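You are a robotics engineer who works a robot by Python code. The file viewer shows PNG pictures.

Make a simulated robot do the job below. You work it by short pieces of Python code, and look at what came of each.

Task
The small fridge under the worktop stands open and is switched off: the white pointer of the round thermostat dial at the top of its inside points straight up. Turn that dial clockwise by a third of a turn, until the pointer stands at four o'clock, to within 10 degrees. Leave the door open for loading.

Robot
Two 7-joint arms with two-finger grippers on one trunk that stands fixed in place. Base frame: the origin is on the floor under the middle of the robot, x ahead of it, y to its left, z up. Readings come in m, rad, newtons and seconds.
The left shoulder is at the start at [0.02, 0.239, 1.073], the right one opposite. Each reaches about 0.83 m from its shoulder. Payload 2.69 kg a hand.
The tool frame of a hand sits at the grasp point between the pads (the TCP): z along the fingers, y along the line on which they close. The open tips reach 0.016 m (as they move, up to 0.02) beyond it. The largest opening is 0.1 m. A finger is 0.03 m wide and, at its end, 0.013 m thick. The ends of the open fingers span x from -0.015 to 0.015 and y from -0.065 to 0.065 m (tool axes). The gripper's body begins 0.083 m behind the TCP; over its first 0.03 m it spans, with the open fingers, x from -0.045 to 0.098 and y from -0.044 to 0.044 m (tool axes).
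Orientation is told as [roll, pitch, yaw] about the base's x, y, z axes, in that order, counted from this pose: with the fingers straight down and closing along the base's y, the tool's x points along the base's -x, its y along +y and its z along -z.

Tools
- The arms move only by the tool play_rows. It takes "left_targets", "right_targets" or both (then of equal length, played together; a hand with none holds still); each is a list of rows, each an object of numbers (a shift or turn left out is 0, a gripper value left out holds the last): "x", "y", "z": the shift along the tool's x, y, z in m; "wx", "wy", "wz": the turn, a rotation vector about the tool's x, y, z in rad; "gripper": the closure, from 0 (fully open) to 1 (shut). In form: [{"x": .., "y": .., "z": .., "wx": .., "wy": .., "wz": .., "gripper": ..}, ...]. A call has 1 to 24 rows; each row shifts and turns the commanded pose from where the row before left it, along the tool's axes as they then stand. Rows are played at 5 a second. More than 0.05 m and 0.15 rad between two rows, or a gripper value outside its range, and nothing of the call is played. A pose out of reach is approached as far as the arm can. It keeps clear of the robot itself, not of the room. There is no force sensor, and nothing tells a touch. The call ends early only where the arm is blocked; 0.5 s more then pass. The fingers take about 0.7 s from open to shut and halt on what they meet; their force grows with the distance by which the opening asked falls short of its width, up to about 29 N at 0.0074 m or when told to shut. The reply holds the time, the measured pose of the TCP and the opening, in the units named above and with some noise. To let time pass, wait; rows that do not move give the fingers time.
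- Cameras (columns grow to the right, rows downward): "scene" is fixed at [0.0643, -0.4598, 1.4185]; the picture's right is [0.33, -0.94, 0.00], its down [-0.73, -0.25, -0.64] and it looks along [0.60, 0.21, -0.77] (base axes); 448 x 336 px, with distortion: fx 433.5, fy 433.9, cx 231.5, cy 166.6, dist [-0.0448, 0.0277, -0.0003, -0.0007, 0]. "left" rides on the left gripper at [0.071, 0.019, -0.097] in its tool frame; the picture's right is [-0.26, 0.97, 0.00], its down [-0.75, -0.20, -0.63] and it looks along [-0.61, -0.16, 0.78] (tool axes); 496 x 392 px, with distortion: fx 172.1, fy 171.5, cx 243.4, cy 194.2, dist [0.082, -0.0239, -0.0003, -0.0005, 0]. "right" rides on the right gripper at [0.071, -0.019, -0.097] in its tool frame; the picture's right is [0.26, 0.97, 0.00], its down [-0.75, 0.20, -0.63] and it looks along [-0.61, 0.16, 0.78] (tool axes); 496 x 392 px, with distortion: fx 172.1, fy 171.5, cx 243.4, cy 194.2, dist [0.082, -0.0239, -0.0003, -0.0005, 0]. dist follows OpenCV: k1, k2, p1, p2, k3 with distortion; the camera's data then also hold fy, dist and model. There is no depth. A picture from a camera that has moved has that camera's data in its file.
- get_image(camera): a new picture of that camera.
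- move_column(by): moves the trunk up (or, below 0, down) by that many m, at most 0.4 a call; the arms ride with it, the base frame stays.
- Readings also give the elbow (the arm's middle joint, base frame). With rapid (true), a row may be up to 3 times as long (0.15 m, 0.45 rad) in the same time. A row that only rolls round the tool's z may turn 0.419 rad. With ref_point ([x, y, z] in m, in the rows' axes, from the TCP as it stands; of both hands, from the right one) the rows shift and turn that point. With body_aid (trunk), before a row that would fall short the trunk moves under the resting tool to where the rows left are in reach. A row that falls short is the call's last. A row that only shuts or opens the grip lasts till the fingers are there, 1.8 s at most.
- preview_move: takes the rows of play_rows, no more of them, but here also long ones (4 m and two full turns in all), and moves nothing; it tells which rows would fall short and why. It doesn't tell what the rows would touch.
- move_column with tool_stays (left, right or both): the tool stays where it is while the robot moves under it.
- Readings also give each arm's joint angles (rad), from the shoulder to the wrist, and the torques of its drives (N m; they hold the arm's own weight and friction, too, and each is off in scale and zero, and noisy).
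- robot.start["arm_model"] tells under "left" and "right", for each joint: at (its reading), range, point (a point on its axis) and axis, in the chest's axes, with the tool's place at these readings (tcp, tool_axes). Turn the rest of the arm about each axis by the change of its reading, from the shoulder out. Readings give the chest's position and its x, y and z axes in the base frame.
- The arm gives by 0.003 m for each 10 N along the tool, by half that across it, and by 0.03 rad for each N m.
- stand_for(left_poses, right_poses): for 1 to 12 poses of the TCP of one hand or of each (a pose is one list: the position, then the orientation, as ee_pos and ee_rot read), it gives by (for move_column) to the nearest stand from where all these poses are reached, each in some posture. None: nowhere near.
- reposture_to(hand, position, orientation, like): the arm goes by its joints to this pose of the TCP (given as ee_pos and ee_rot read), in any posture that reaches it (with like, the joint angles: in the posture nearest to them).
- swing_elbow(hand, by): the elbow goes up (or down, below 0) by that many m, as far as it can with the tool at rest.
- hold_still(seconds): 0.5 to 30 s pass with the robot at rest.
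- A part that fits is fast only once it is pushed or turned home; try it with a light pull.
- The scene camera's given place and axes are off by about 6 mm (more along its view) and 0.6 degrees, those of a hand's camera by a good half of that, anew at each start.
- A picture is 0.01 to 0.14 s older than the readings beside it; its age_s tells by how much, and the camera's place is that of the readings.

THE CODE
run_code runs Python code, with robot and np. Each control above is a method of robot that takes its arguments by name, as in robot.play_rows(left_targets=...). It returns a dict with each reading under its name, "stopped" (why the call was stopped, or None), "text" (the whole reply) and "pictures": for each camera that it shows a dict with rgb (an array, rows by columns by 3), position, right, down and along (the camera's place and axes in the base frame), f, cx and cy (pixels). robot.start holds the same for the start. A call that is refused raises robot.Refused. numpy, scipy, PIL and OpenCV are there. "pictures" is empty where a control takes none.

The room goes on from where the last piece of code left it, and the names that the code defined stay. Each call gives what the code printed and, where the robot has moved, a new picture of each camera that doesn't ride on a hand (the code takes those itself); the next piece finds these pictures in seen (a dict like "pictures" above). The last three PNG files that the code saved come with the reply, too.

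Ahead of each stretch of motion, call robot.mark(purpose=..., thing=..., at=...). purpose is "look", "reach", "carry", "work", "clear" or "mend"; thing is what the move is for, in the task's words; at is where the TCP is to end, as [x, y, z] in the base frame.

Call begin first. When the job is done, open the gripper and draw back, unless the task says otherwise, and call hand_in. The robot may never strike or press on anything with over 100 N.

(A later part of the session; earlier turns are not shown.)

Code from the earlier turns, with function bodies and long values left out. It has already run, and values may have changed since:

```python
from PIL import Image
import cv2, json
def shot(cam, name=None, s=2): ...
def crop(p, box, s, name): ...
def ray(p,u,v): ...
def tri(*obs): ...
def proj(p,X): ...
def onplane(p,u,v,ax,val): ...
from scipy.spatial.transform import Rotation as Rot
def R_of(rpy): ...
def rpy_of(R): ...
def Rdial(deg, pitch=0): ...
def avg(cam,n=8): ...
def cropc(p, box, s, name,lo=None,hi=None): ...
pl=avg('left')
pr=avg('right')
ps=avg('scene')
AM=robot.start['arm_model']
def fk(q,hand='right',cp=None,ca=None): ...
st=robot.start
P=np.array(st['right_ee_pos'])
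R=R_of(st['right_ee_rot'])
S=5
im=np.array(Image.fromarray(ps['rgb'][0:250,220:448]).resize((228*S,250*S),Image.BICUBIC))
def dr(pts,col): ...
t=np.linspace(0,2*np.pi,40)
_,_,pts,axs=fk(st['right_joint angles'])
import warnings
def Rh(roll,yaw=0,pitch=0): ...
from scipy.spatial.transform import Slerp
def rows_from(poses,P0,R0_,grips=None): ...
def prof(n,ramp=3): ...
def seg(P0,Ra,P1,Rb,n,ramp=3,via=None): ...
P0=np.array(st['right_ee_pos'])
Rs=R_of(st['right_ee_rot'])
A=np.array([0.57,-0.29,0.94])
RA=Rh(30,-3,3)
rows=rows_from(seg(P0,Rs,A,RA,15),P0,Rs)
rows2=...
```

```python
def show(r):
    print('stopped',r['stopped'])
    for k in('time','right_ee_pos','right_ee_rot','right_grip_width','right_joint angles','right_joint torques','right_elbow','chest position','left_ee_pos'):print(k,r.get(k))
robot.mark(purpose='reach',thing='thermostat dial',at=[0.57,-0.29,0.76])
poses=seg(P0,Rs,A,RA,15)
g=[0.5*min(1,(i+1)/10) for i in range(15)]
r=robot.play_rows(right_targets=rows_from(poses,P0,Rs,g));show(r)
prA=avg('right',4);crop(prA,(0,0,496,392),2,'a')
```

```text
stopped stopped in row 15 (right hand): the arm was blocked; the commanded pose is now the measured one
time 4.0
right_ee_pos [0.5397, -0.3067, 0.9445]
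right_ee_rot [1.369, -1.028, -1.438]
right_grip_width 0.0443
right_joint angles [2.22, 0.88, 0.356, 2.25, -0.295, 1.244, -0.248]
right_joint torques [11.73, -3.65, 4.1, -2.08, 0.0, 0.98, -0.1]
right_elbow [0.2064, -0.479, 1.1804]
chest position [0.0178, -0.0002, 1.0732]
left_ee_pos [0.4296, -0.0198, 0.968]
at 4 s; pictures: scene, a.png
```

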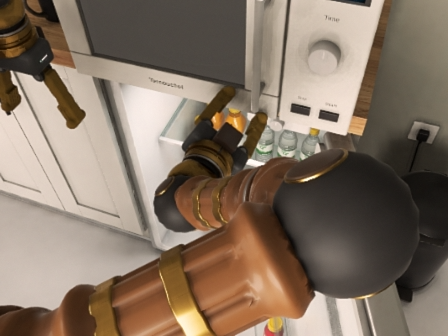

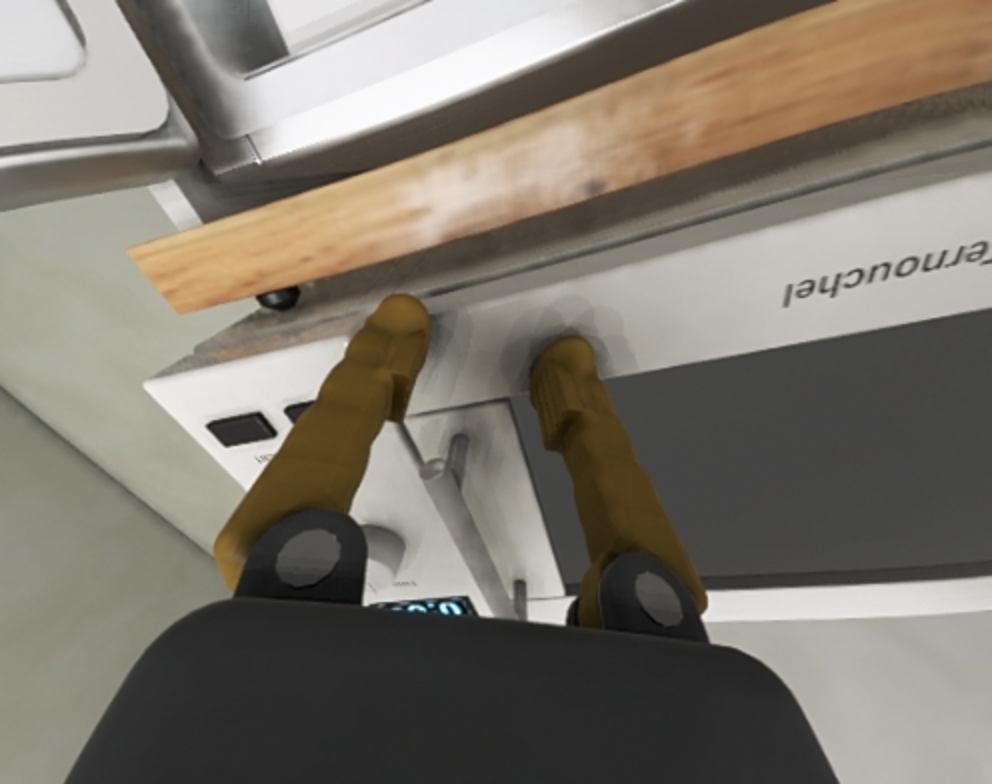

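```python
print(r['text'])
psA=avg('scene');plA=avg('left')
crop(psA,(60,0,400,200),4,'a');crop(plA,(0,0,496,392),2,'b')
d=np.abs(plA['rgb'].astype(int)-pl['rgb']).sum(2)
Image.fromarray(np.clip(d*2,0,255).astype(np.uint8)).resize((992,784)).save('c.png')
print(prA['position'],plA['position'],pl['position'])
print('worktop corner bottom',tri((prA,63,123.5),(pr,200,244.3)),'top',tri((prA,89,157),(pr,196.7,262)))
print('microwave corner',tri((prA,71.5,191.5),(pr,214.5,251.5)))
print('stop button',tri((prA,120,214),(pr,233.5,274)))
print('handle bottom',tri((prA,216,234),(ps,255,110)))
print('door hinge top',tri((prA,99,78),(pr,230,238),(pl,91,263)))
```

```text
time: 4.0
left_ee_pos: [0.4296, -0.0198, 0.968]
left_ee_rot: [0.0, 0.001, 0.0]
left_grip_width: 0.1
left_joint angles: [2.04, 0.15, 1.319, 1.571, 2.025, 1.412, -1.815]
left_joint torques: [14.0, 1.43, 8.37, -1.92, -0.22, -0.02, -0.16]
left_elbow: [0.3113, 0.2578, 1.211]
right_ee_pos: [0.5397, -0.3067, 0.9445]
right_ee_rot: [1.369, -1.028, -1.438]
right_grip_width: 0.0443
right_joint angles: [2.22, 0.88, 0.356, 2.25, -0.295, 1.244, -0.248]
right_joint torques: [11.73, -3.65, 4.1, -2.08, 0.0, 0.98, -0.1]
right_elbow: [0.2064, -0.479, 1.1804]
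right joints allow a turn about the tool's z of: [3.84, -2.967]
trunk travel left (down, up): [-0.3, 0.39]
chest position: [0.0178, -0.0002, 1.0732]
chest axes: [[0.9999, 0.0011, -0.0165], [-0.0011, 1.0, -0.0002], [0.0165, 0.0002, 0.9999]]
stopped in row 15 (right hand): the arm was blocked; the commanded pose is now the measured one
[ 0.4346 -0.2829  0.8838] [ 0.3579 -0.0032  1.0641] [ 0.3596 -0.0026  1.065 ]
worktop corner bottom (array([ 0.6309, -0.5015,  0.8706]), [0.0026, 0.0026]) top (array([ 0.6283, -0.5   ,  0.9099]), [0.0021, 0.0021])
microwave corner (array([ 0.5653, -0.4743,  0.9249]), [0.0036, 0.0036])
stop button (array([ 0.5619, -0.442 ,  0.9578]), [0.0023, 0.0023])
handle bottom (array([ 0.5283, -0.3365,  0.9743]), [0.0004, 0.0004])
door hinge top (array([ 0.6388, -0.4377,  0.8419]), [0.0047, 0.0059, 0.0016])
at 4 s; pictures: a.png, b.png, c.png
```

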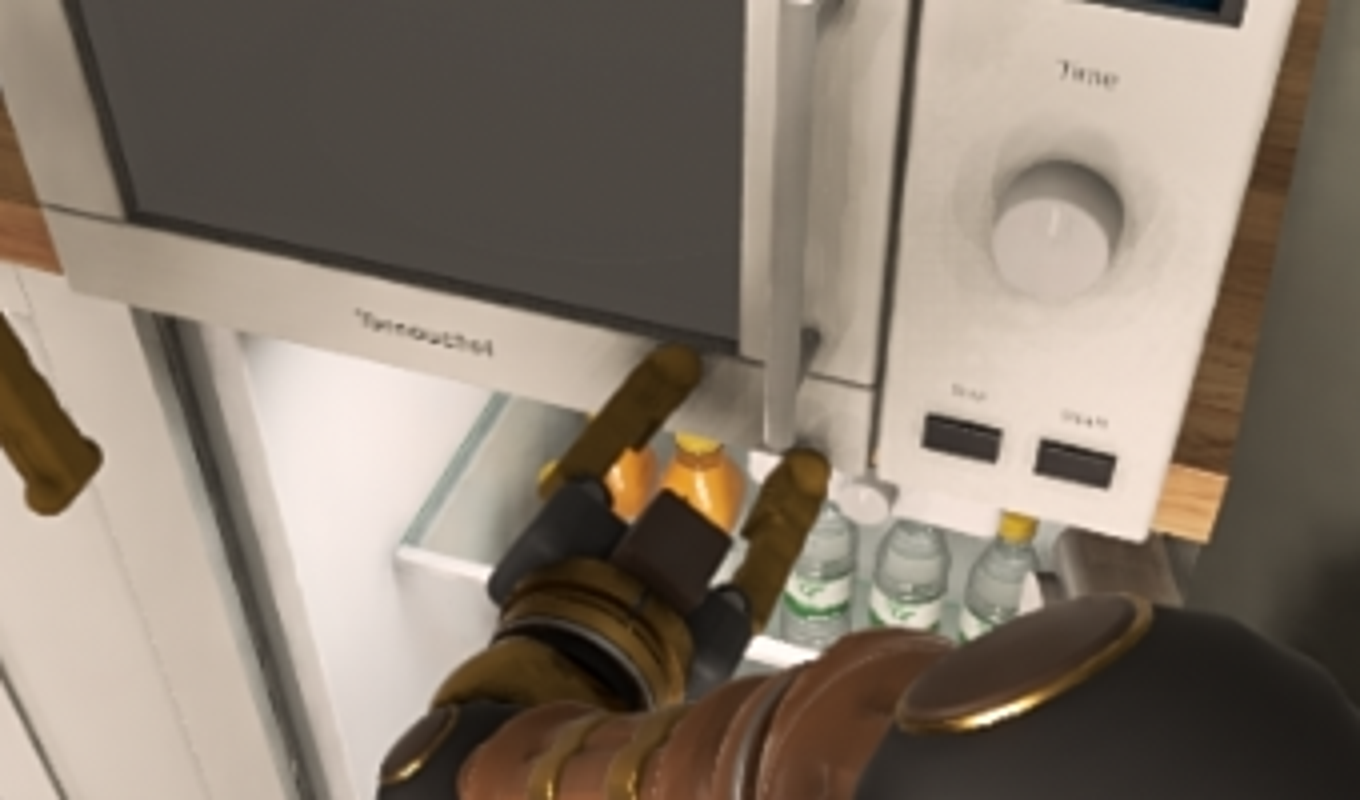

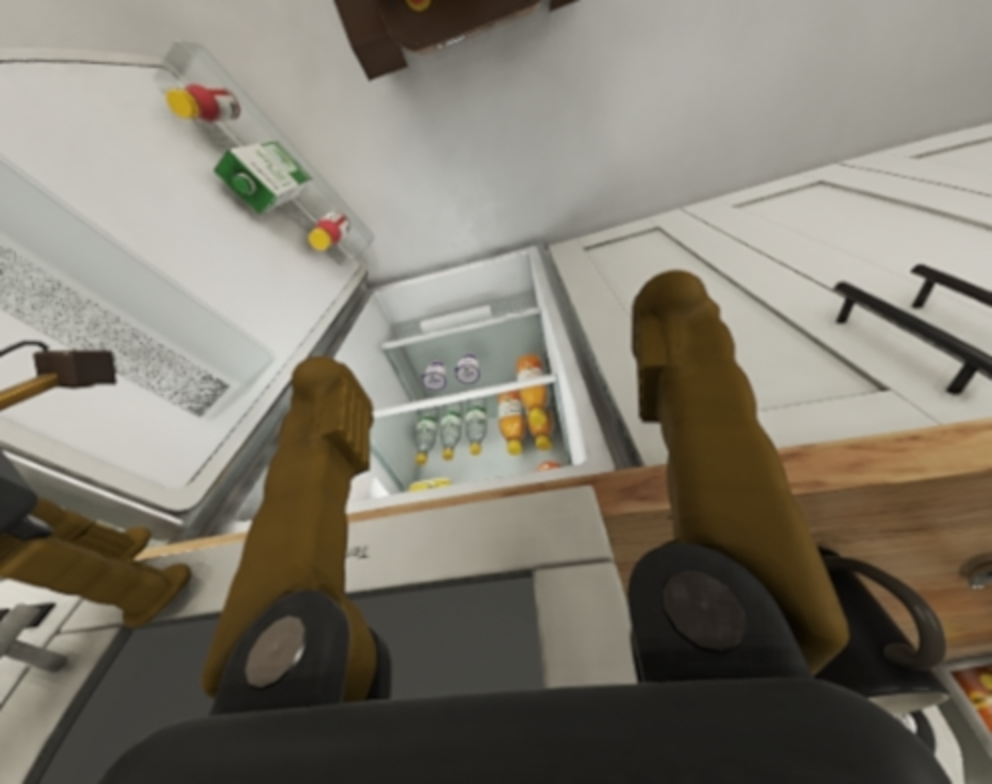

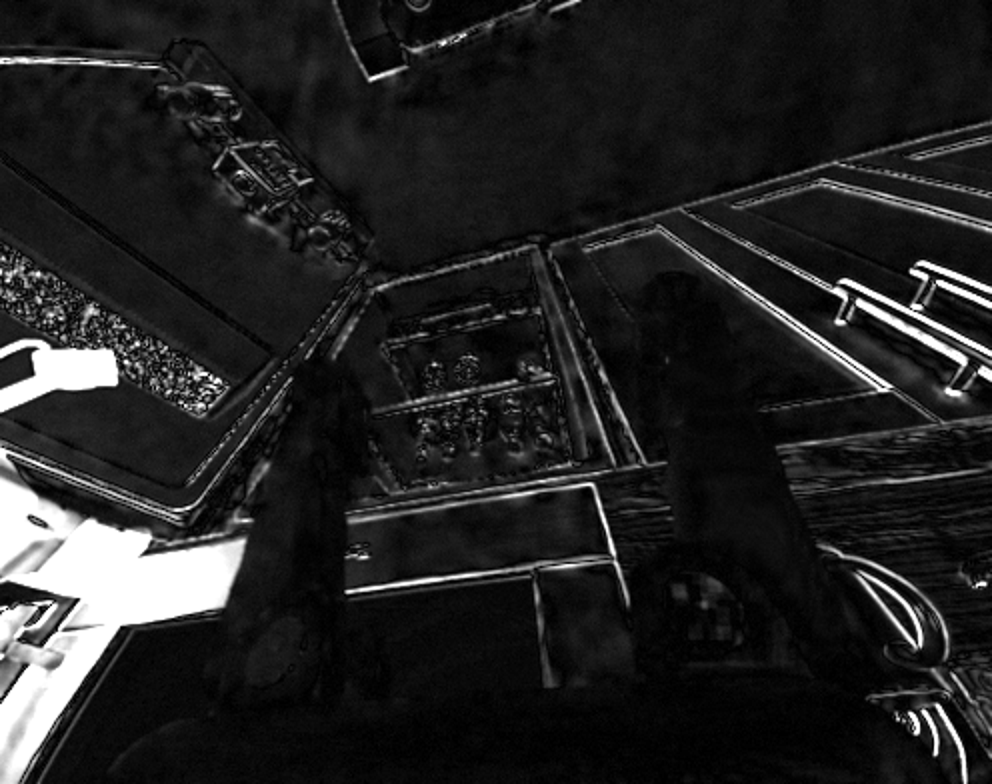

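```python
robot.mark(purpose='mend',thing='thermostat dial',at=[0.515,-0.30,0.94])
Pc=np.array(r['right_ee_pos']);Rc=R_of(r['right_ee_rot'])
B=np.array([0.515,-0.30,0.94])
r=robot.play_rows(right_targets=rows_from(seg(Pc,Rc,B,RA,3,1),Pc,Rc));show(r)
if r['stopped'] is None and r['right_ee_pos'][0]<0.525:
    robot.mark(purpose='reach',thing='thermostat dial',at=[0.515,-0.30,0.765])
    r=robot.move_column(by=-0.175);show(r)
prB=avg('right',6);crop(prB,(0,0,496,392),2,'a')
```

```text
stopped None
time 5.9
right_ee_pos [0.515, -0.2997, 0.94]
right_ee_rot [1.45, -1.053, -1.522]
right_grip_width 0.0439
right_joint angles [2.178, 0.878, 0.344, 2.327, -0.351, 1.393, -0.265]
right_joint torques [11.91, -3.75, 4.53, -0.27, -0.83, 0.86, -0.04]
right_elbow [0.2095, -0.4791, 1.1712]
chest position [0.0191, -0.0004, 1.0722]
left_ee_pos [0.4295, -0.0216, 0.968]
stopped None
time 8.8
right_ee_pos [0.5138, -0.3021, 0.7648]
right_ee_rot [1.45, -1.053, -1.522]
right_grip_width 0.0439
right_joint angles [2.176, 0.876, 0.347, 2.318, -0.351, 1.386, -0.264]
right_joint torques [11.24, -3.96, 4.82, -0.4, -0.86, 1.05, -0.04]
right_elbow [0.2094, -0.4832, 0.9985]
chest position [0.0154, 0.0002, 0.8984]
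left_ee_pos [0.4294, -0.0206, 0.7929]
at 9 s; pictures: scene, a.png
```

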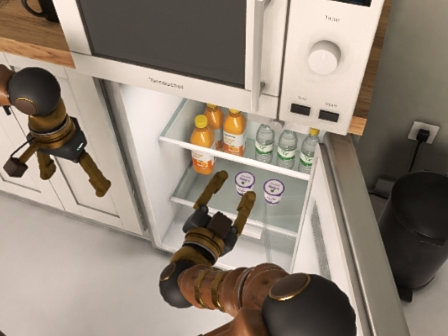

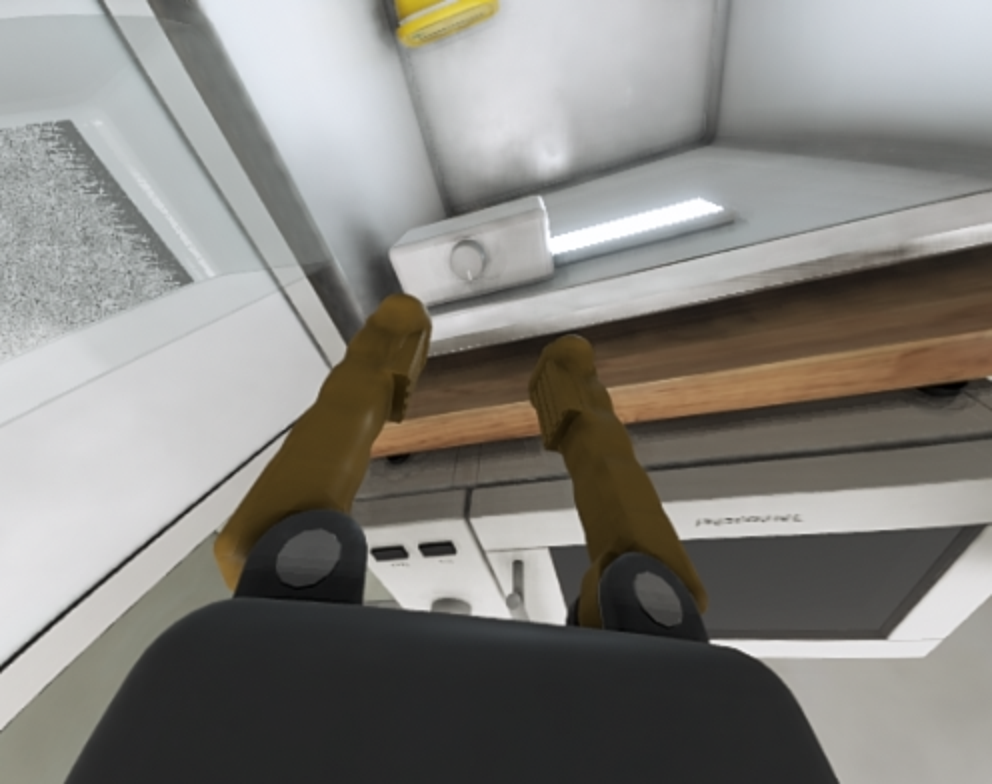

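```python
psB=avg('scene');plB=avg('left')
cropc(prB,(185,85,305,185),10,'a',60,255);crop(plB,(0,0,496,392),2,'b');cropc(prB,(0,0,200,230),5,'c',100,240)
print(prB['position'],plB['position'])
```

```text
[ 0.4115 -0.2772  0.6997] [ 0.3581 -0.0021  0.8897]
at 9 s; pictures: a.png, b.png, c.png
```

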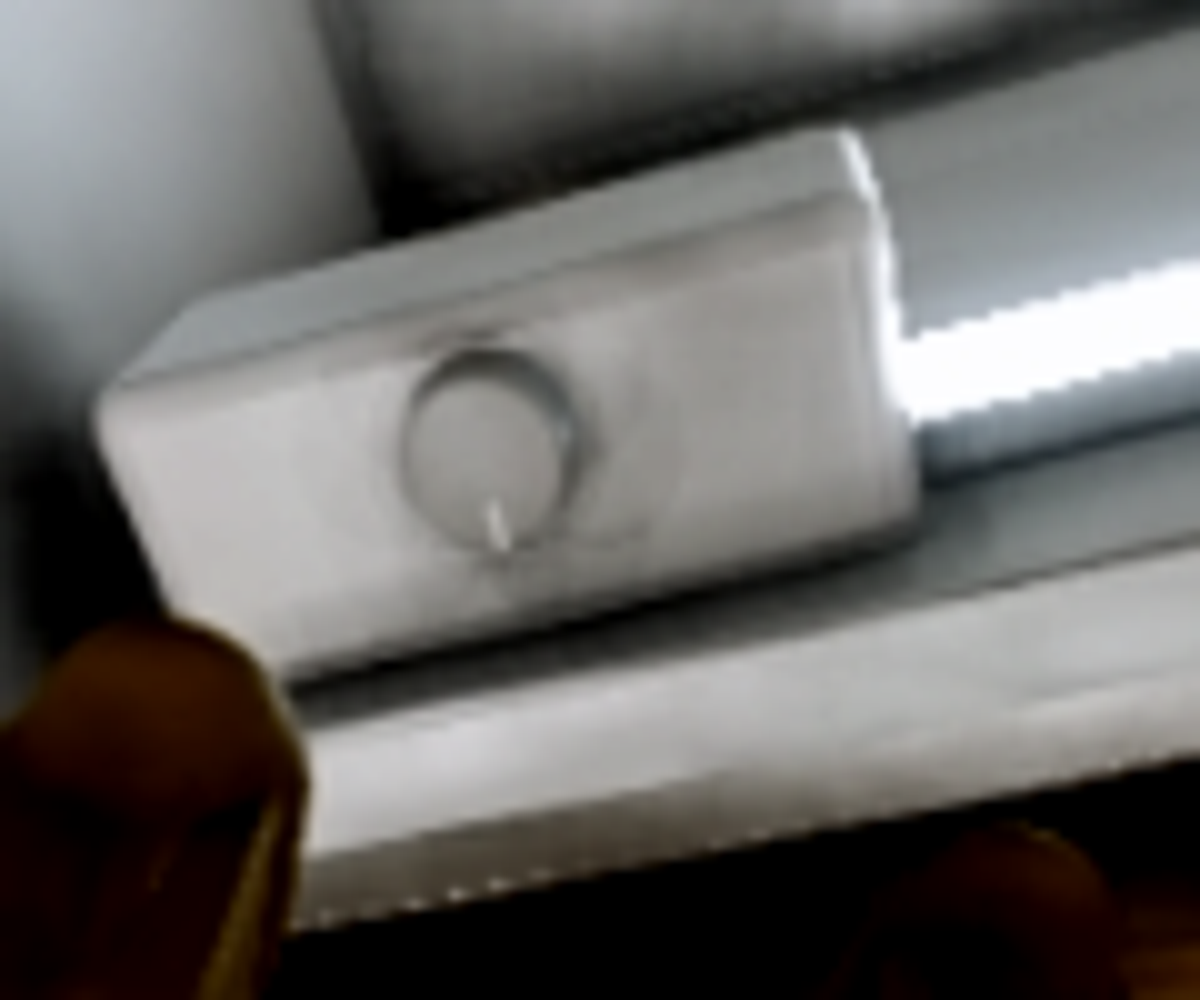

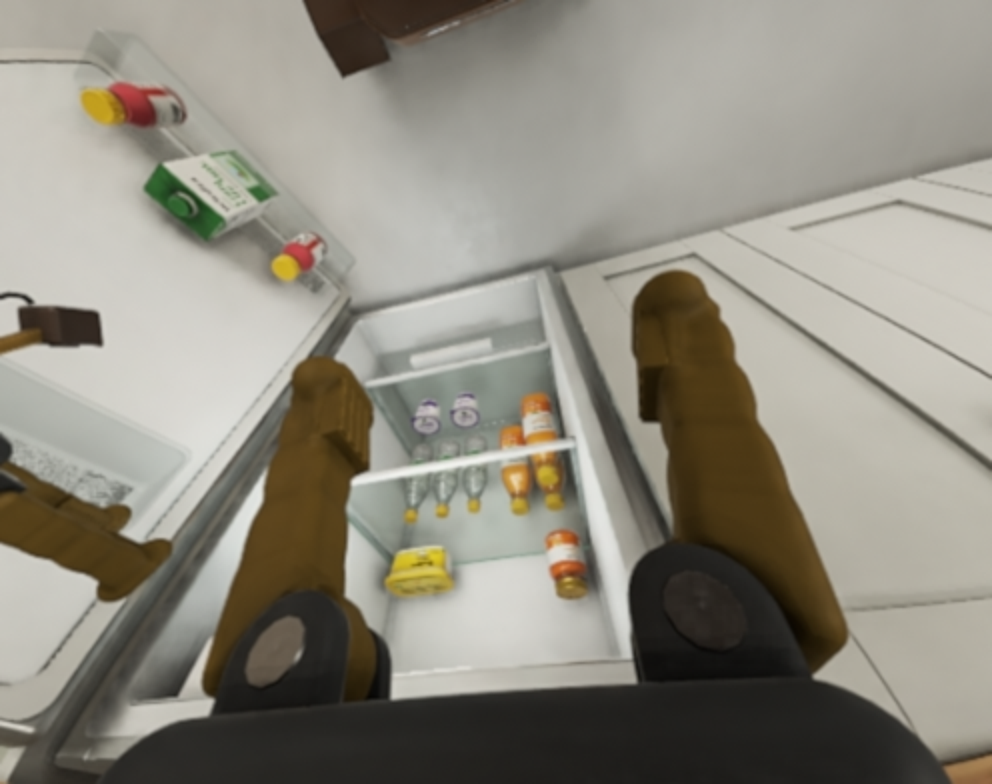

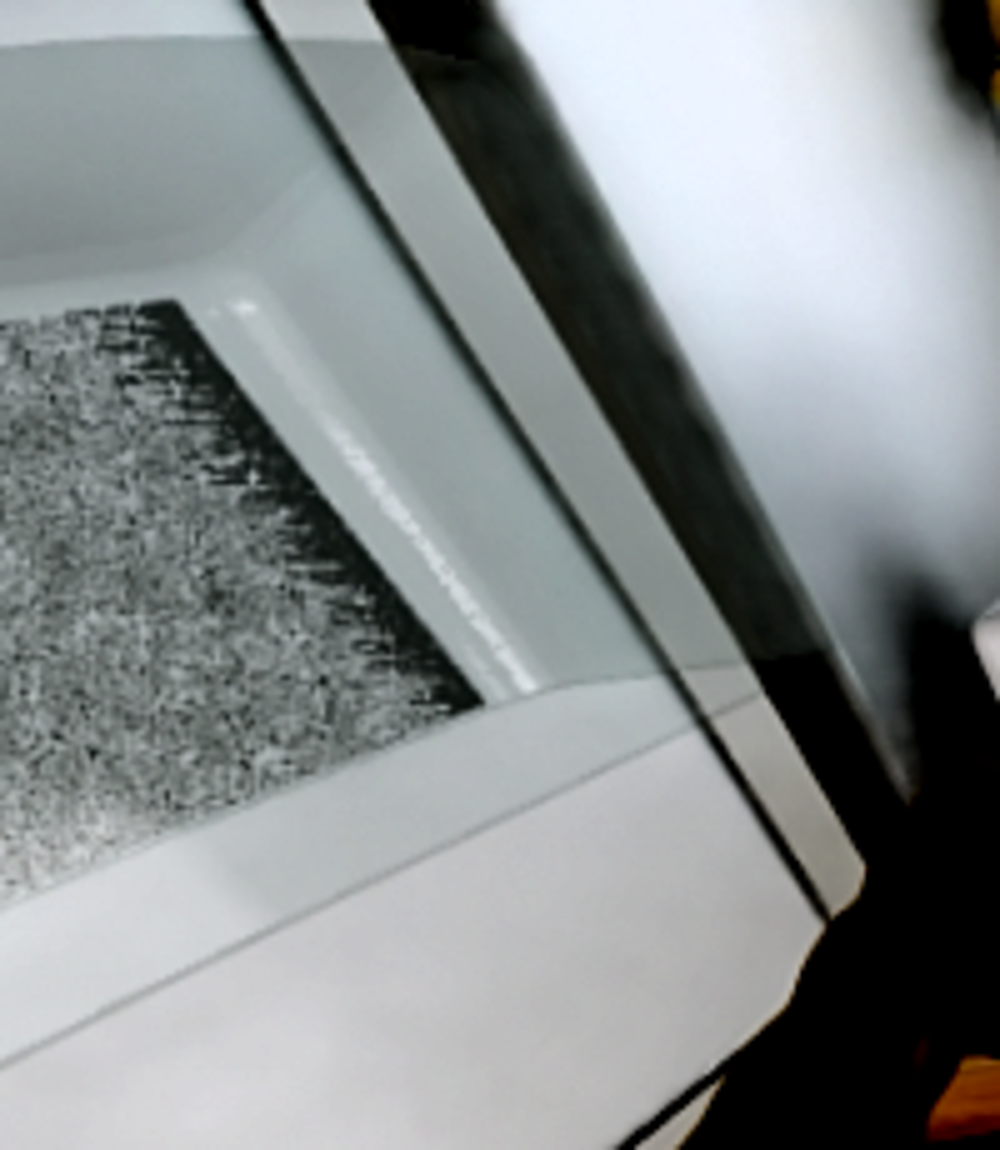

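```python
def cu(box,s,x,y): return box[0]+x/s-0.5, box[1]+y/s-0.5
b=(185,85)
dB=cu(b,10,483,463)
print('dial',tri((prB,*dB),(pr,260.7,238)),tri((prB,*dB),(ps,275.8,125.5)),tri((prB,*dB),(pr,260.7,238),(ps,275.8,125.5)))
print('housing lower left front',tri((prB,*cu(b,10,870,205)),(pr,279.5,238.3)),'lower right',tri((prB,*cu(b,10,100,405)),(pr,238,232.3)))
print('rack top corner',tri((prB,165.5,130.5),(pr,269,186.5)),tri((prB,165.5,130.5),(ps,265.3,202)))
print('rack back top',tri((prB,96.5,140.5),(pl,100,207.5)))
for x in(0.685,0.695,0.705):
    print(x,'ceiling edge',[onplane(prB,*cu(b,10,*q),0,x) for q in[(310,735),(750,635),(1190,545)]],onplane(pr,259,245.7,0,x))
for x in(0.735,0.745):
    print(x,'housing top',[onplane(prB,*cu(b,10,*q),0,x) for q in[(300,690),(910,530)]],onplane(prB,*cu(b,10,492,440),0,x))
print('dial edges',[onplane(prB,*cu(b,10,*q),0,0.72) for q in[(405,470),(562,455),(475,378),(497,550),(492,500),(505,550)]])
print('worktop edge',[onplane(prB,u,v,2,0.87) for u,v in[(200,212),(320,191.5),(490,162)]])
```

```text
dial (array([ 0.7002, -0.3367,  0.7725]), [0.0015, 0.0015]) (array([ 0.7058, -0.3362,  0.7748]), [0.0004, 0.0004]) (array([ 0.7035, -0.3364,  0.7733]), [0.0008, 0.0035, 0.0029])
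housing lower left front (array([ 0.7108, -0.27  ,  0.7529]), [0.0016, 0.0016]) lower right (array([ 0.7164, -0.4015,  0.7527]), [0.0016, 0.0016])
rack top corner (array([ 0.5509, -0.3596,  0.7223]), [0.0015, 0.0015]) (array([ 0.5496, -0.36  ,  0.722 ]), [0.0025, 0.0025])
rack back top (array([ 0.5754, -0.4462,  0.7219]), [0.0012, 0.0012])
0.685 ceiling edge [array([ 0.685 , -0.3748,  0.8061]), array([ 0.685 , -0.2975,  0.8056]), array([ 0.685 , -0.2292,  0.8074])] [ 0.685  -0.3512  0.8099]
0.695 ceiling edge [array([ 0.695 , -0.3784,  0.81  ]), array([ 0.695 , -0.2983,  0.8095]), array([ 0.695 , -0.2274,  0.8113])] [ 0.695  -0.3474  0.8027]
0.705 ceiling edge [array([ 0.705 , -0.382 ,  0.8139]), array([ 0.705 , -0.299 ,  0.8133]), array([ 0.705 , -0.2257,  0.8152])] [ 0.705  -0.3435  0.7954]
0.735 housing top [array([ 0.735 , -0.3913,  0.8159]), array([ 0.735 , -0.2688,  0.8122])] [ 0.735  -0.3396  0.7786]
0.745 housing top [array([ 0.745 , -0.3948,  0.8195]), array([ 0.745 , -0.2686,  0.8157])] [ 0.745  -0.3416  0.7811]
dial edges [array([ 0.72  , -0.3532,  0.7763]), array([ 0.72  , -0.3255,  0.7802]), array([ 0.72  , -0.3367,  0.7647]), array([ 0.72  , -0.3413,  0.7934]), array([ 0.72  , -0.3397,  0.7847]), array([ 0.72  , -0.3399,  0.7937])]
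worktop edge [array([ 0.6237, -0.4134,  0.87  ]), array([ 0.6285, -0.2202,  0.87  ]), array([ 0.6349, -0.0273,  0.87  ])]
at 9 s; pictures: none, as the robot has not moved
```

```python
Pc=np.array(r['right_ee_pos']);Rc=R_of(r['right_ee_rot'])
C=np.array([0.655,-0.332,0.771]);RC=Rh(30,-2,2)
rows=rows_from(seg(Pc,Rc,C,RC,8,2.5,via=[0.59,-0.305,0.771]),Pc,Rc)
print(robot.preview_move(right_targets=rows)['text'])
robot.mark(purpose='reach',thing='thermostat dial',at=[0.694,-0.3365,0.773])
r=robot.play_rows(right_targets=rows);show(r)
prC=avg('right',6);crop(prC,(0,0,496,392),2,'a');cropc(prC,(165,85,325,215),7,'b',40,255)
plC=avg('left',6);crop(plC,(0,150,220,392),4,'c')
```

```text
every row is in reach
stopped None
time 10.8
right_ee_pos [0.656, -0.3302, 0.7704]
right_ee_rot [1.494, -1.044, -1.545]
right_grip_width 0.0439
right_joint angles [2.054, 0.723, 0.464, 1.766, -0.33, 1.011, -0.075]
right_joint torques [16.14, -3.24, 5.22, -2.76, -0.49, 1.0, -0.05]
right_elbow [0.254, -0.442, 0.9956]
chest position [0.0154, 0.0002, 0.8983]
left_ee_pos [0.4294, -0.0204, 0.7925]
at 11 s; pictures: scene, a.png, b.png, c.png
```

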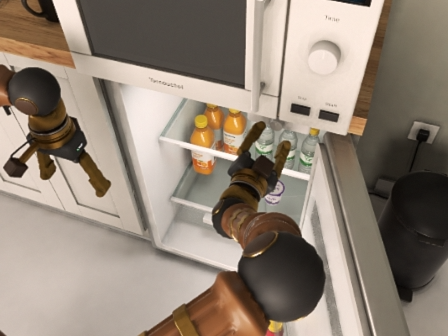

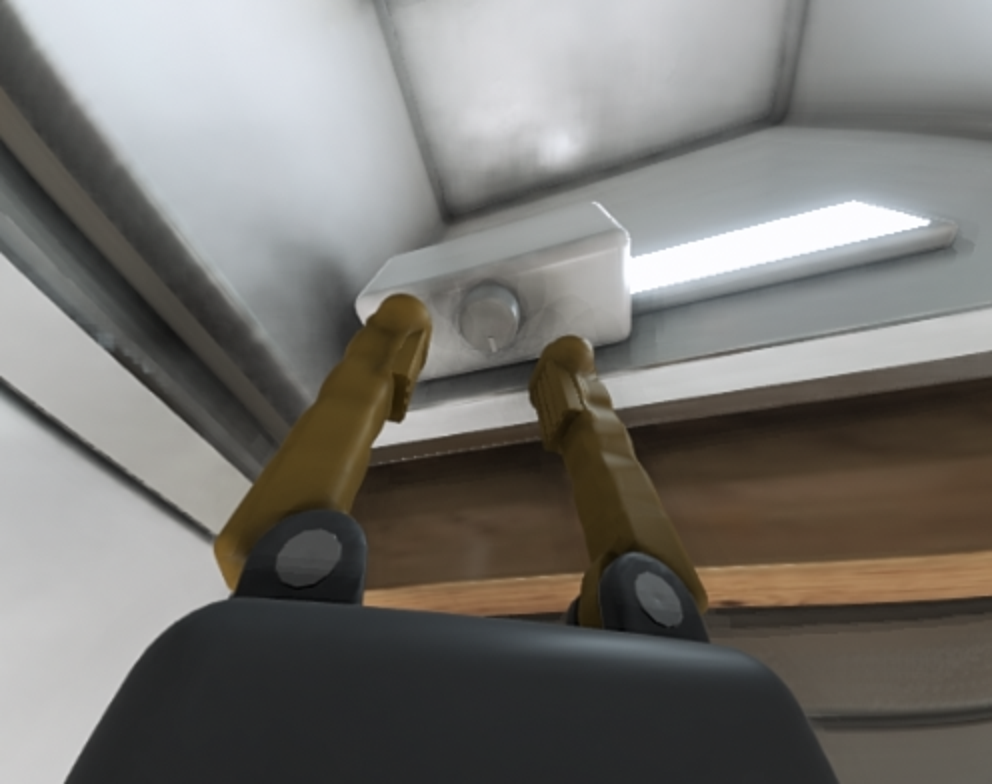

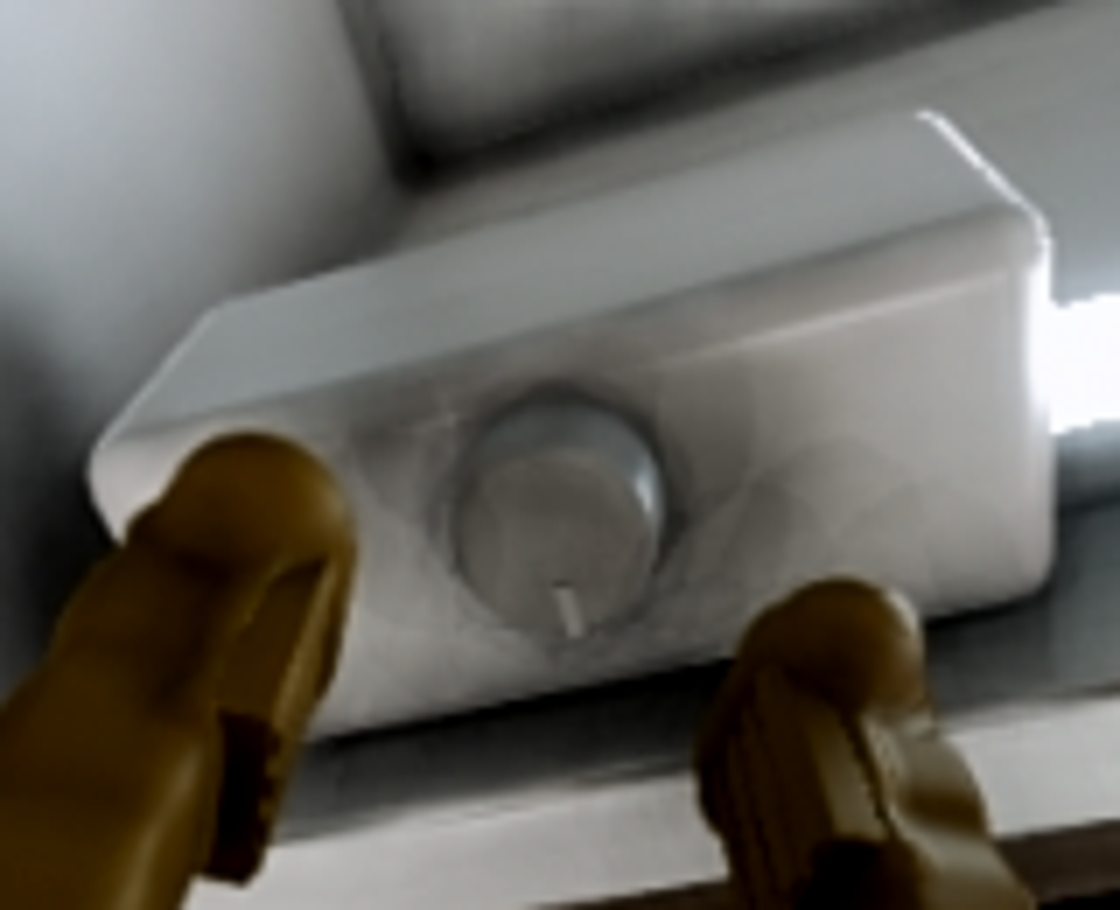

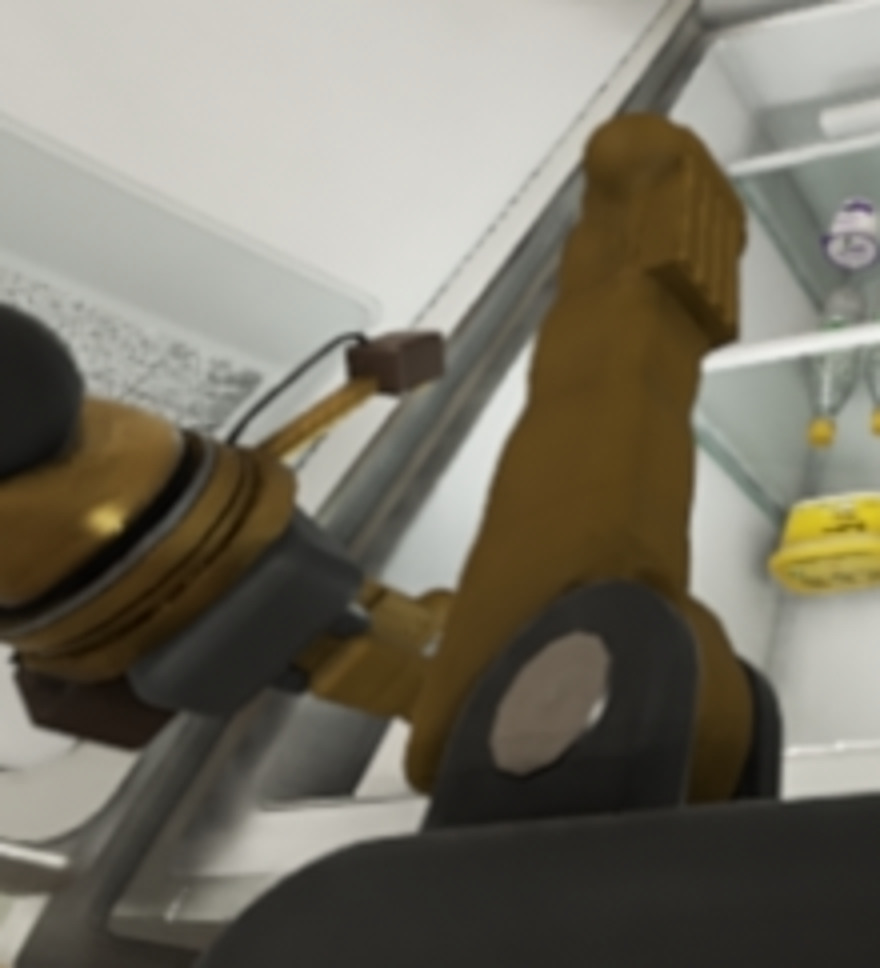

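```python
c=(165,85)
dC=cu(c,7,553,547)
print('dial',tri((prC,*dC),(prB,*dB)),tri((prC,*dC),(pr,260.7,238)),tri((prC,*dC),(ps,275.8,125.5)),tri((prC,*dC),(prB,*dB),(pr,260.7,238),(ps,275.8,125.5)))
print('pointer inner',tri((prC,*cu(c,7,561,587)),(prB,*cu(b,10,492,500))),'outer',tri((prC,*cu(c,7,577,637)),(prB,*cu(b,10,505,552))))
print('housing back left',tri((prC,*cu(c,7,925,112)),(prB,*cu(b,10,845,128))))
print('housing front low left',tri((prC,*cu(c,7,1030,208)),(prB,*cu(b,10,868,198))),'top left',tri((prC,*cu(c,7,1045,592)),(prB,*cu(b,10,915,520))))
print('housing front low right',tri((prC,*cu(c,7,110,440)),(prB,*cu(b,10,115,385))))
for x in(0.68,0.685,0.69,0.695):
    print(x,'ceiling edge',[onplane(prC,*cu(c,7,*q),0,x) for q in[(280,843),(690,768),(1110,697)]],onplane(prB,*cu(b,10,750,635),0,x))
for x in(0.712,0.716,0.72,0.724):
    print(x,'housing top',[onplane(prC,*cu(c,7,*q),0,x) for q in[(330,738),(720,660)]],onplane(prB,*cu(b,10,600,612),0,x),'base low',onplane(prC,*cu(c,7,555,392),0,x),'low edge',onplane(prC,*cu(c,7,555,325),0,x),onplane(prB,*cu(b,10,480,293),0,x))
def overlay(p,box,s,curves,name,lo=40,hi=255):
    x0,y0,x1,y1=box
    a=np.clip((p['rgb'][y0:y1,x0:x1].astype(float)-lo)/(hi-lo)*255,0,255).astype(np.uint8)
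    im=np.array(Image.fromarray(a).resize(((x1-x0)*s,(y1-y0)*s),Image.BICUBIC))
    for pts,col in curves:
        uv=(proj(p,pts)+0.5-[x0,y0])*s
        cv2.polylines(im,[(uv*16).astype(np.int32)],False,col,1,cv2.LINE_AA,4)
    Image.fromarray(im).save(name+'.png')
def circ(D,rad): return np.array(D)+np.c_[0*t,rad*np.cos(t),rad*np.sin(t)]
D=tri((prC,*dC),(prB,*dB),(pr,260.7,238),(ps,275.8,125.5))[0]
D=onplane(prC,*dC,0,D[0]);print(D)
cv=[(circ(D,0.0135),(255,0,0)),(circ(D+[0.016,0,0],0.0135),(0,255,0))]
overlay(prC,(215,130,275,190),16,cv,'a',60,200);overlay(prB,(213,110,253,150),20,cv,'b',80,230)
print(proj(prC,np.array(r['right_ee_pos'])+np.array([[0,0,0],[0,0.022,0],[0,-0.022,0]])@R_of(r['right_ee_rot']).T))
```

```text
dial (array([ 0.6959, -0.3346,  0.7722]), [0.0001, 0.0001]) (array([ 0.6992, -0.3368,  0.7731]), [0.0017, 0.0017]) (array([ 0.7045, -0.3361,  0.7763]), [0.0001, 0.0001]) (array([ 0.7026, -0.3364,  0.7741]), [0.0013, 0.0005, 0.0037, 0.0029])
pointer inner (array([ 0.6962, -0.335 ,  0.7782]), [0.0002, 0.0002]) outer (array([ 0.6984, -0.3355,  0.7874]), [0.0001, 0.0001])
housing back left (array([ 0.7931, -0.2692,  0.7552]), [0.0007, 0.0007])
housing front low left (array([ 0.7272, -0.2684,  0.7558]), [0.0002, 0.0002]) top left (array([ 0.7148, -0.2694,  0.8046]), [0.0014, 0.0014])
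housing front low right (array([ 0.7197, -0.3969,  0.7522]), [0.0007, 0.0007])
0.68 ceiling edge [array([ 0.68  , -0.3805,  0.7995]), array([ 0.68  , -0.3228,  0.7994]), array([ 0.68  , -0.2721,  0.8   ])] [ 0.68   -0.2972  0.8037]
0.685 ceiling edge [array([ 0.685 , -0.3834,  0.8034]), array([ 0.685 , -0.3233,  0.8032]), array([ 0.685 , -0.2706,  0.8039])] [ 0.685  -0.2975  0.8056]
0.69 ceiling edge [array([ 0.69  , -0.3862,  0.8072]), array([ 0.69  , -0.3239,  0.807 ]), array([ 0.69  , -0.2691,  0.8077])] [ 0.69   -0.2979  0.8075]
0.695 ceiling edge [array([ 0.695 , -0.3891,  0.811 ]), array([ 0.695 , -0.3244,  0.8108]), array([ 0.695 , -0.2676,  0.8115])] [ 0.695  -0.2983  0.8095]
0.712 housing top [array([ 0.712 , -0.3818,  0.8046]), array([ 0.712 , -0.3178,  0.8043])] [ 0.712  -0.3248  0.8058] base low [ 0.712  -0.3315  0.7583] low edge [ 0.712  -0.3292  0.7501] [ 0.712  -0.3306  0.751 ]
0.716 housing top [array([ 0.716 , -0.3836,  0.8071]), array([ 0.716 , -0.318 ,  0.8069])] [ 0.716  -0.3254  0.8072] base low [ 0.716  -0.332   0.7597] low edge [ 0.716  -0.3298  0.7512] [ 0.716  -0.3313  0.7517]
0.72 housing top [array([ 0.72  , -0.3855,  0.8097]), array([ 0.72  , -0.3182,  0.8094])] [ 0.72   -0.326   0.8086] base low [ 0.72   -0.3326  0.7611] low edge [ 0.72   -0.3303  0.7524] [ 0.72   -0.332   0.7524]
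0.724 housing top [array([ 0.724 , -0.3873,  0.8122]), array([ 0.724 , -0.3184,  0.812 ])] [ 0.724  -0.3267  0.81  ] base low [ 0.724  -0.3332  0.7624] low edge [ 0.724  -0.3308  0.7536] [ 0.724  -0.3327  0.7531]
[ 0.7026 -0.3359  0.7754]
[[246.23576873 185.07206886]
 [275.31566738 191.34979137]
 [215.38765866 178.35915354]]
at 11 s; pictures: a.png, b.png
```

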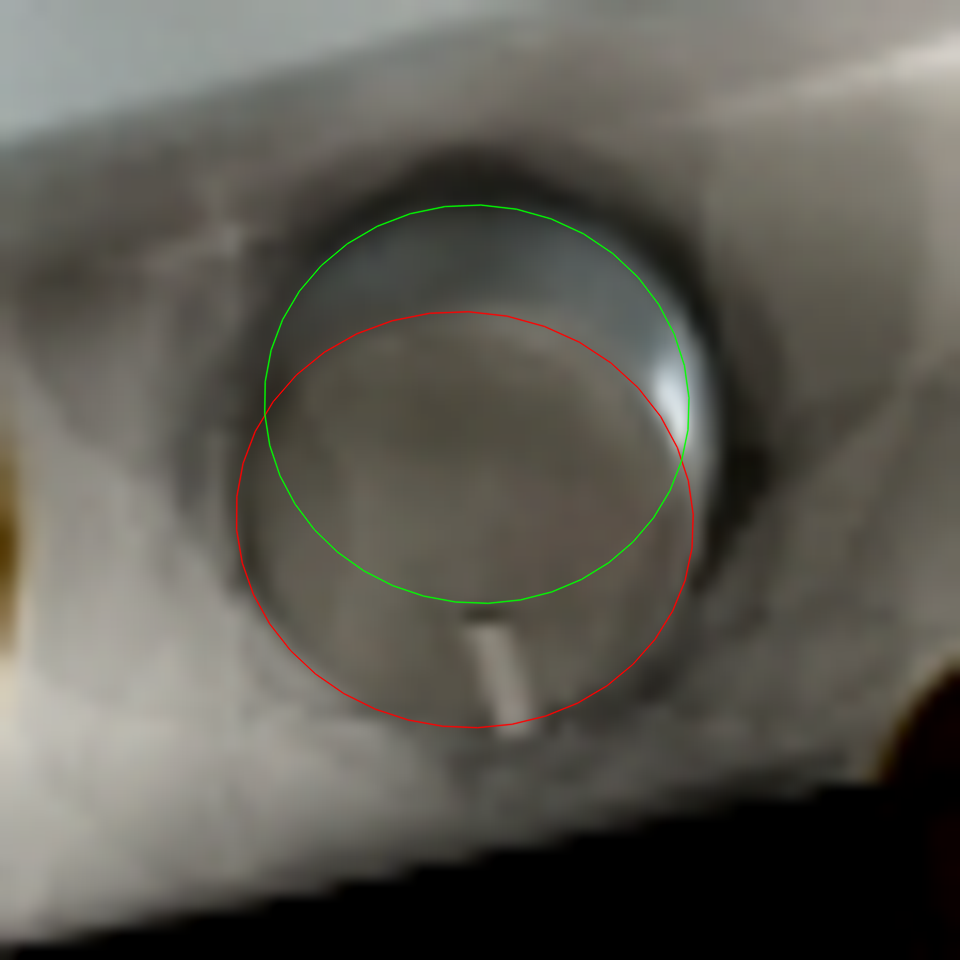

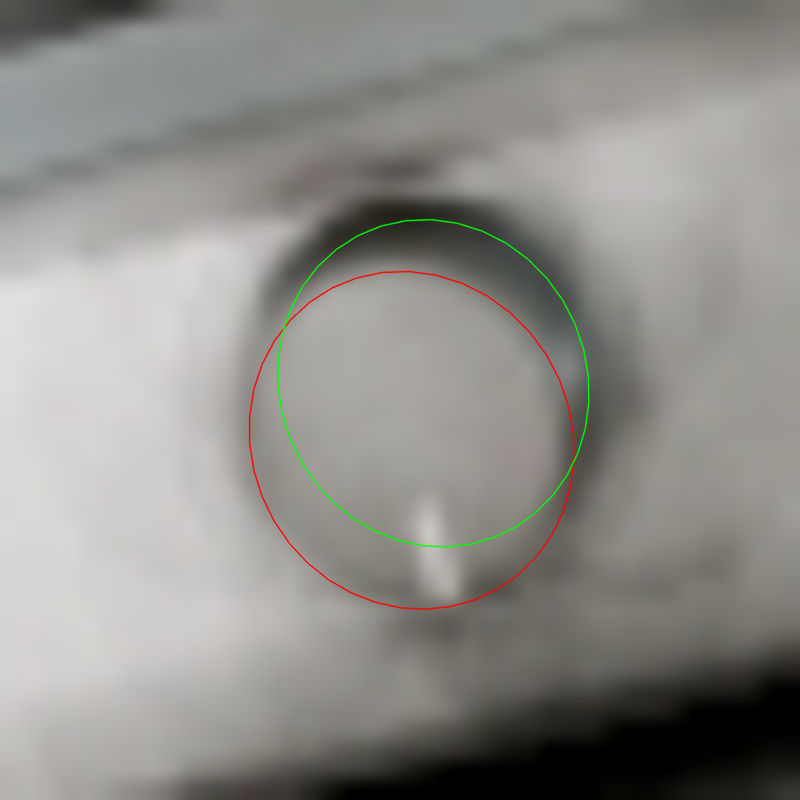

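```python
def toolpts(p,pts,P,R): return np.array(P)+np.array(pts)@R.T
def padcv(P,R,w):
    out=[]
    for s in(1,-1):
        out.append((toolpts(None,[[a,s*w/2,z] for a,z in[(0.01,-0.015),(-0.01,-0.015),(-0.01,0.015),(0.01,0.015),(0.01,-0.015)]],P,R),(255,0,0)))
    out.append((toolpts(None,[[0,w/2,0],[0,-w/2,0]],P,R),(0,255,0)))
    return out
overlay(pr,(130,125,350,245),6,padcv(st['right_ee_pos'],R_of(st['right_ee_rot']),0.1),'a',0,200)
overlay(pl,(137,125,357,245),6,padcv(st['left_ee_pos'],R_of(st['left_ee_rot']),0.1),'b',0,160)
overlay(prC,(165,135,325,240),8,padcv(r['right_ee_pos'],R_of(r['right_ee_rot']),0.0439),'c',0,140)
```

```text
at 11 s; pictures: a.png, b.png, c.png
```

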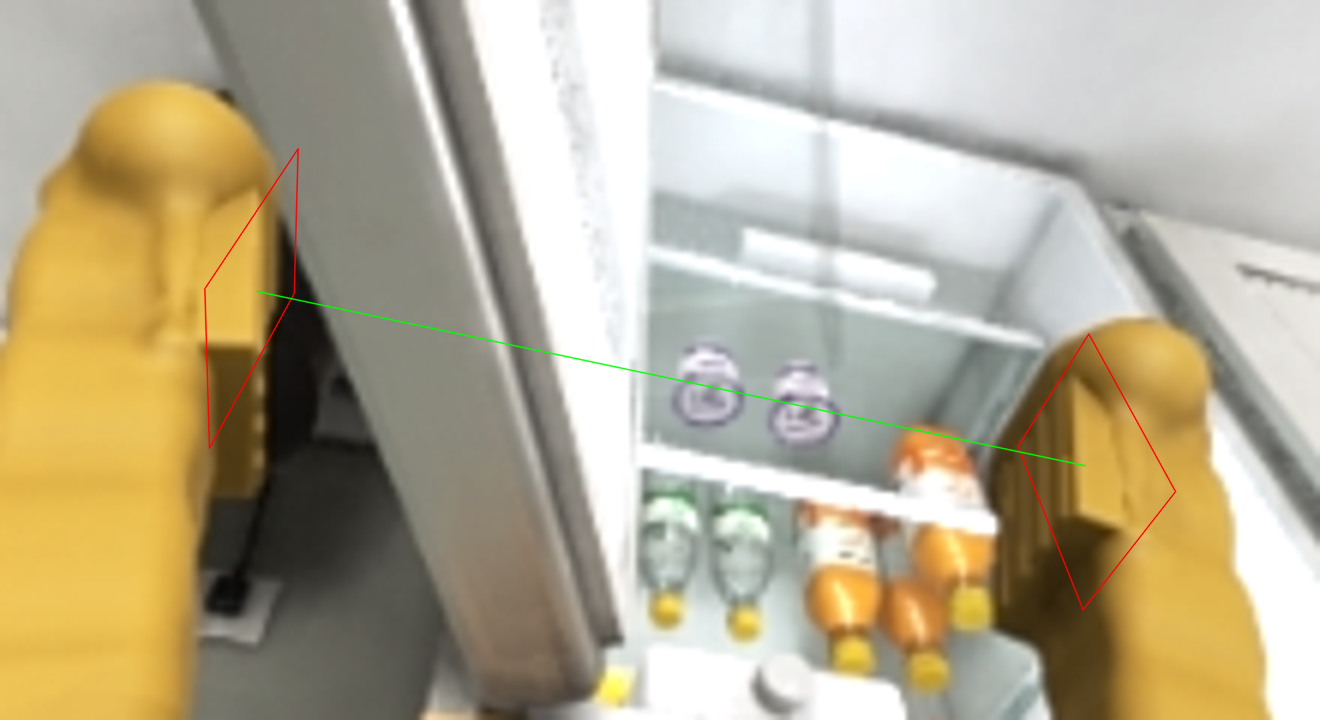

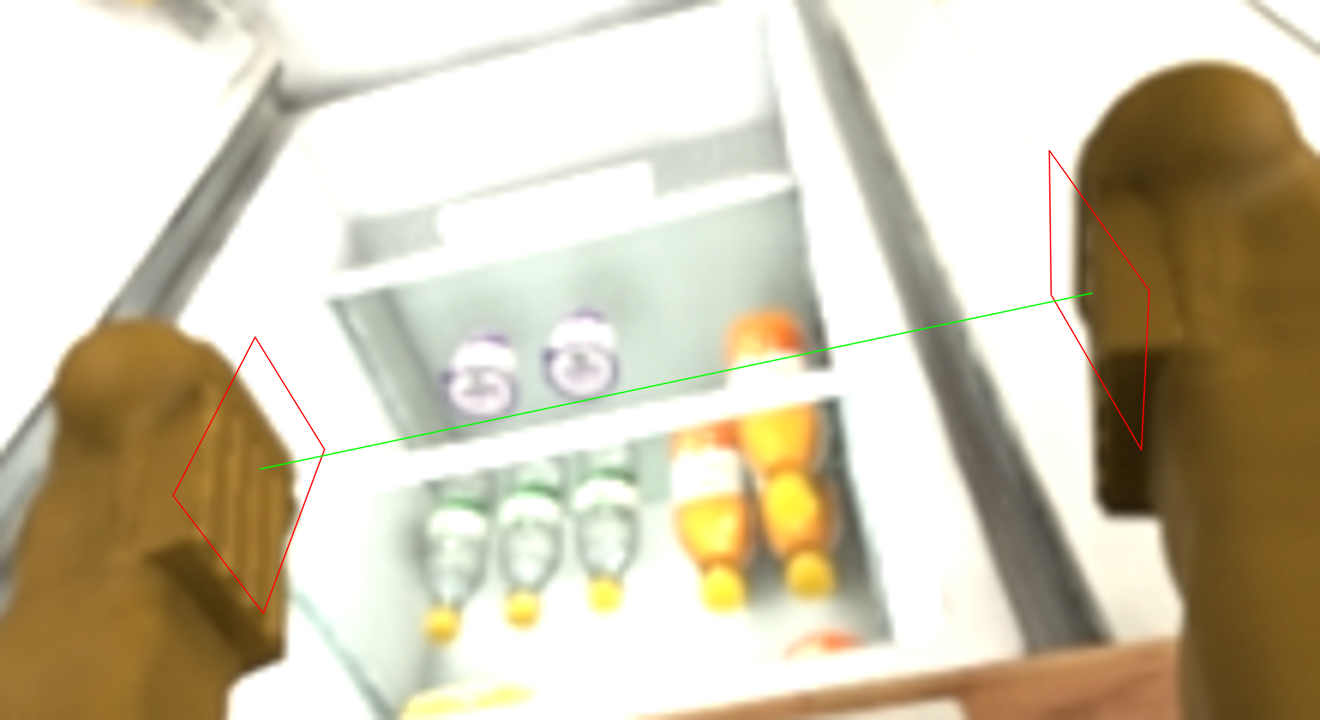

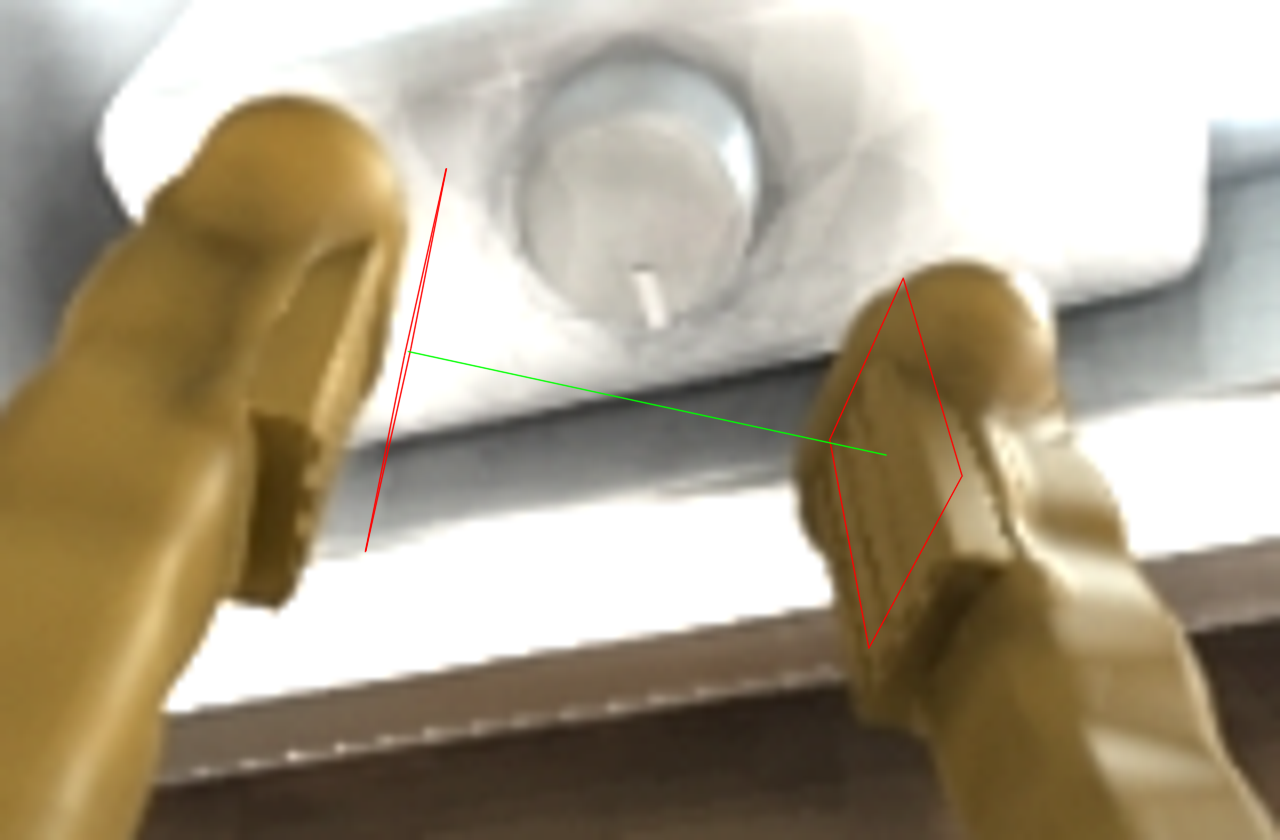

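```python
crop(pr,(190,215,420,310),6,'a');crop(prA,(50,100,300,320),5,'b');crop(prB,(175,215,420,320),6,'c')
```

```text
at 11 s; pictures: a.png, b.png, c.png
```

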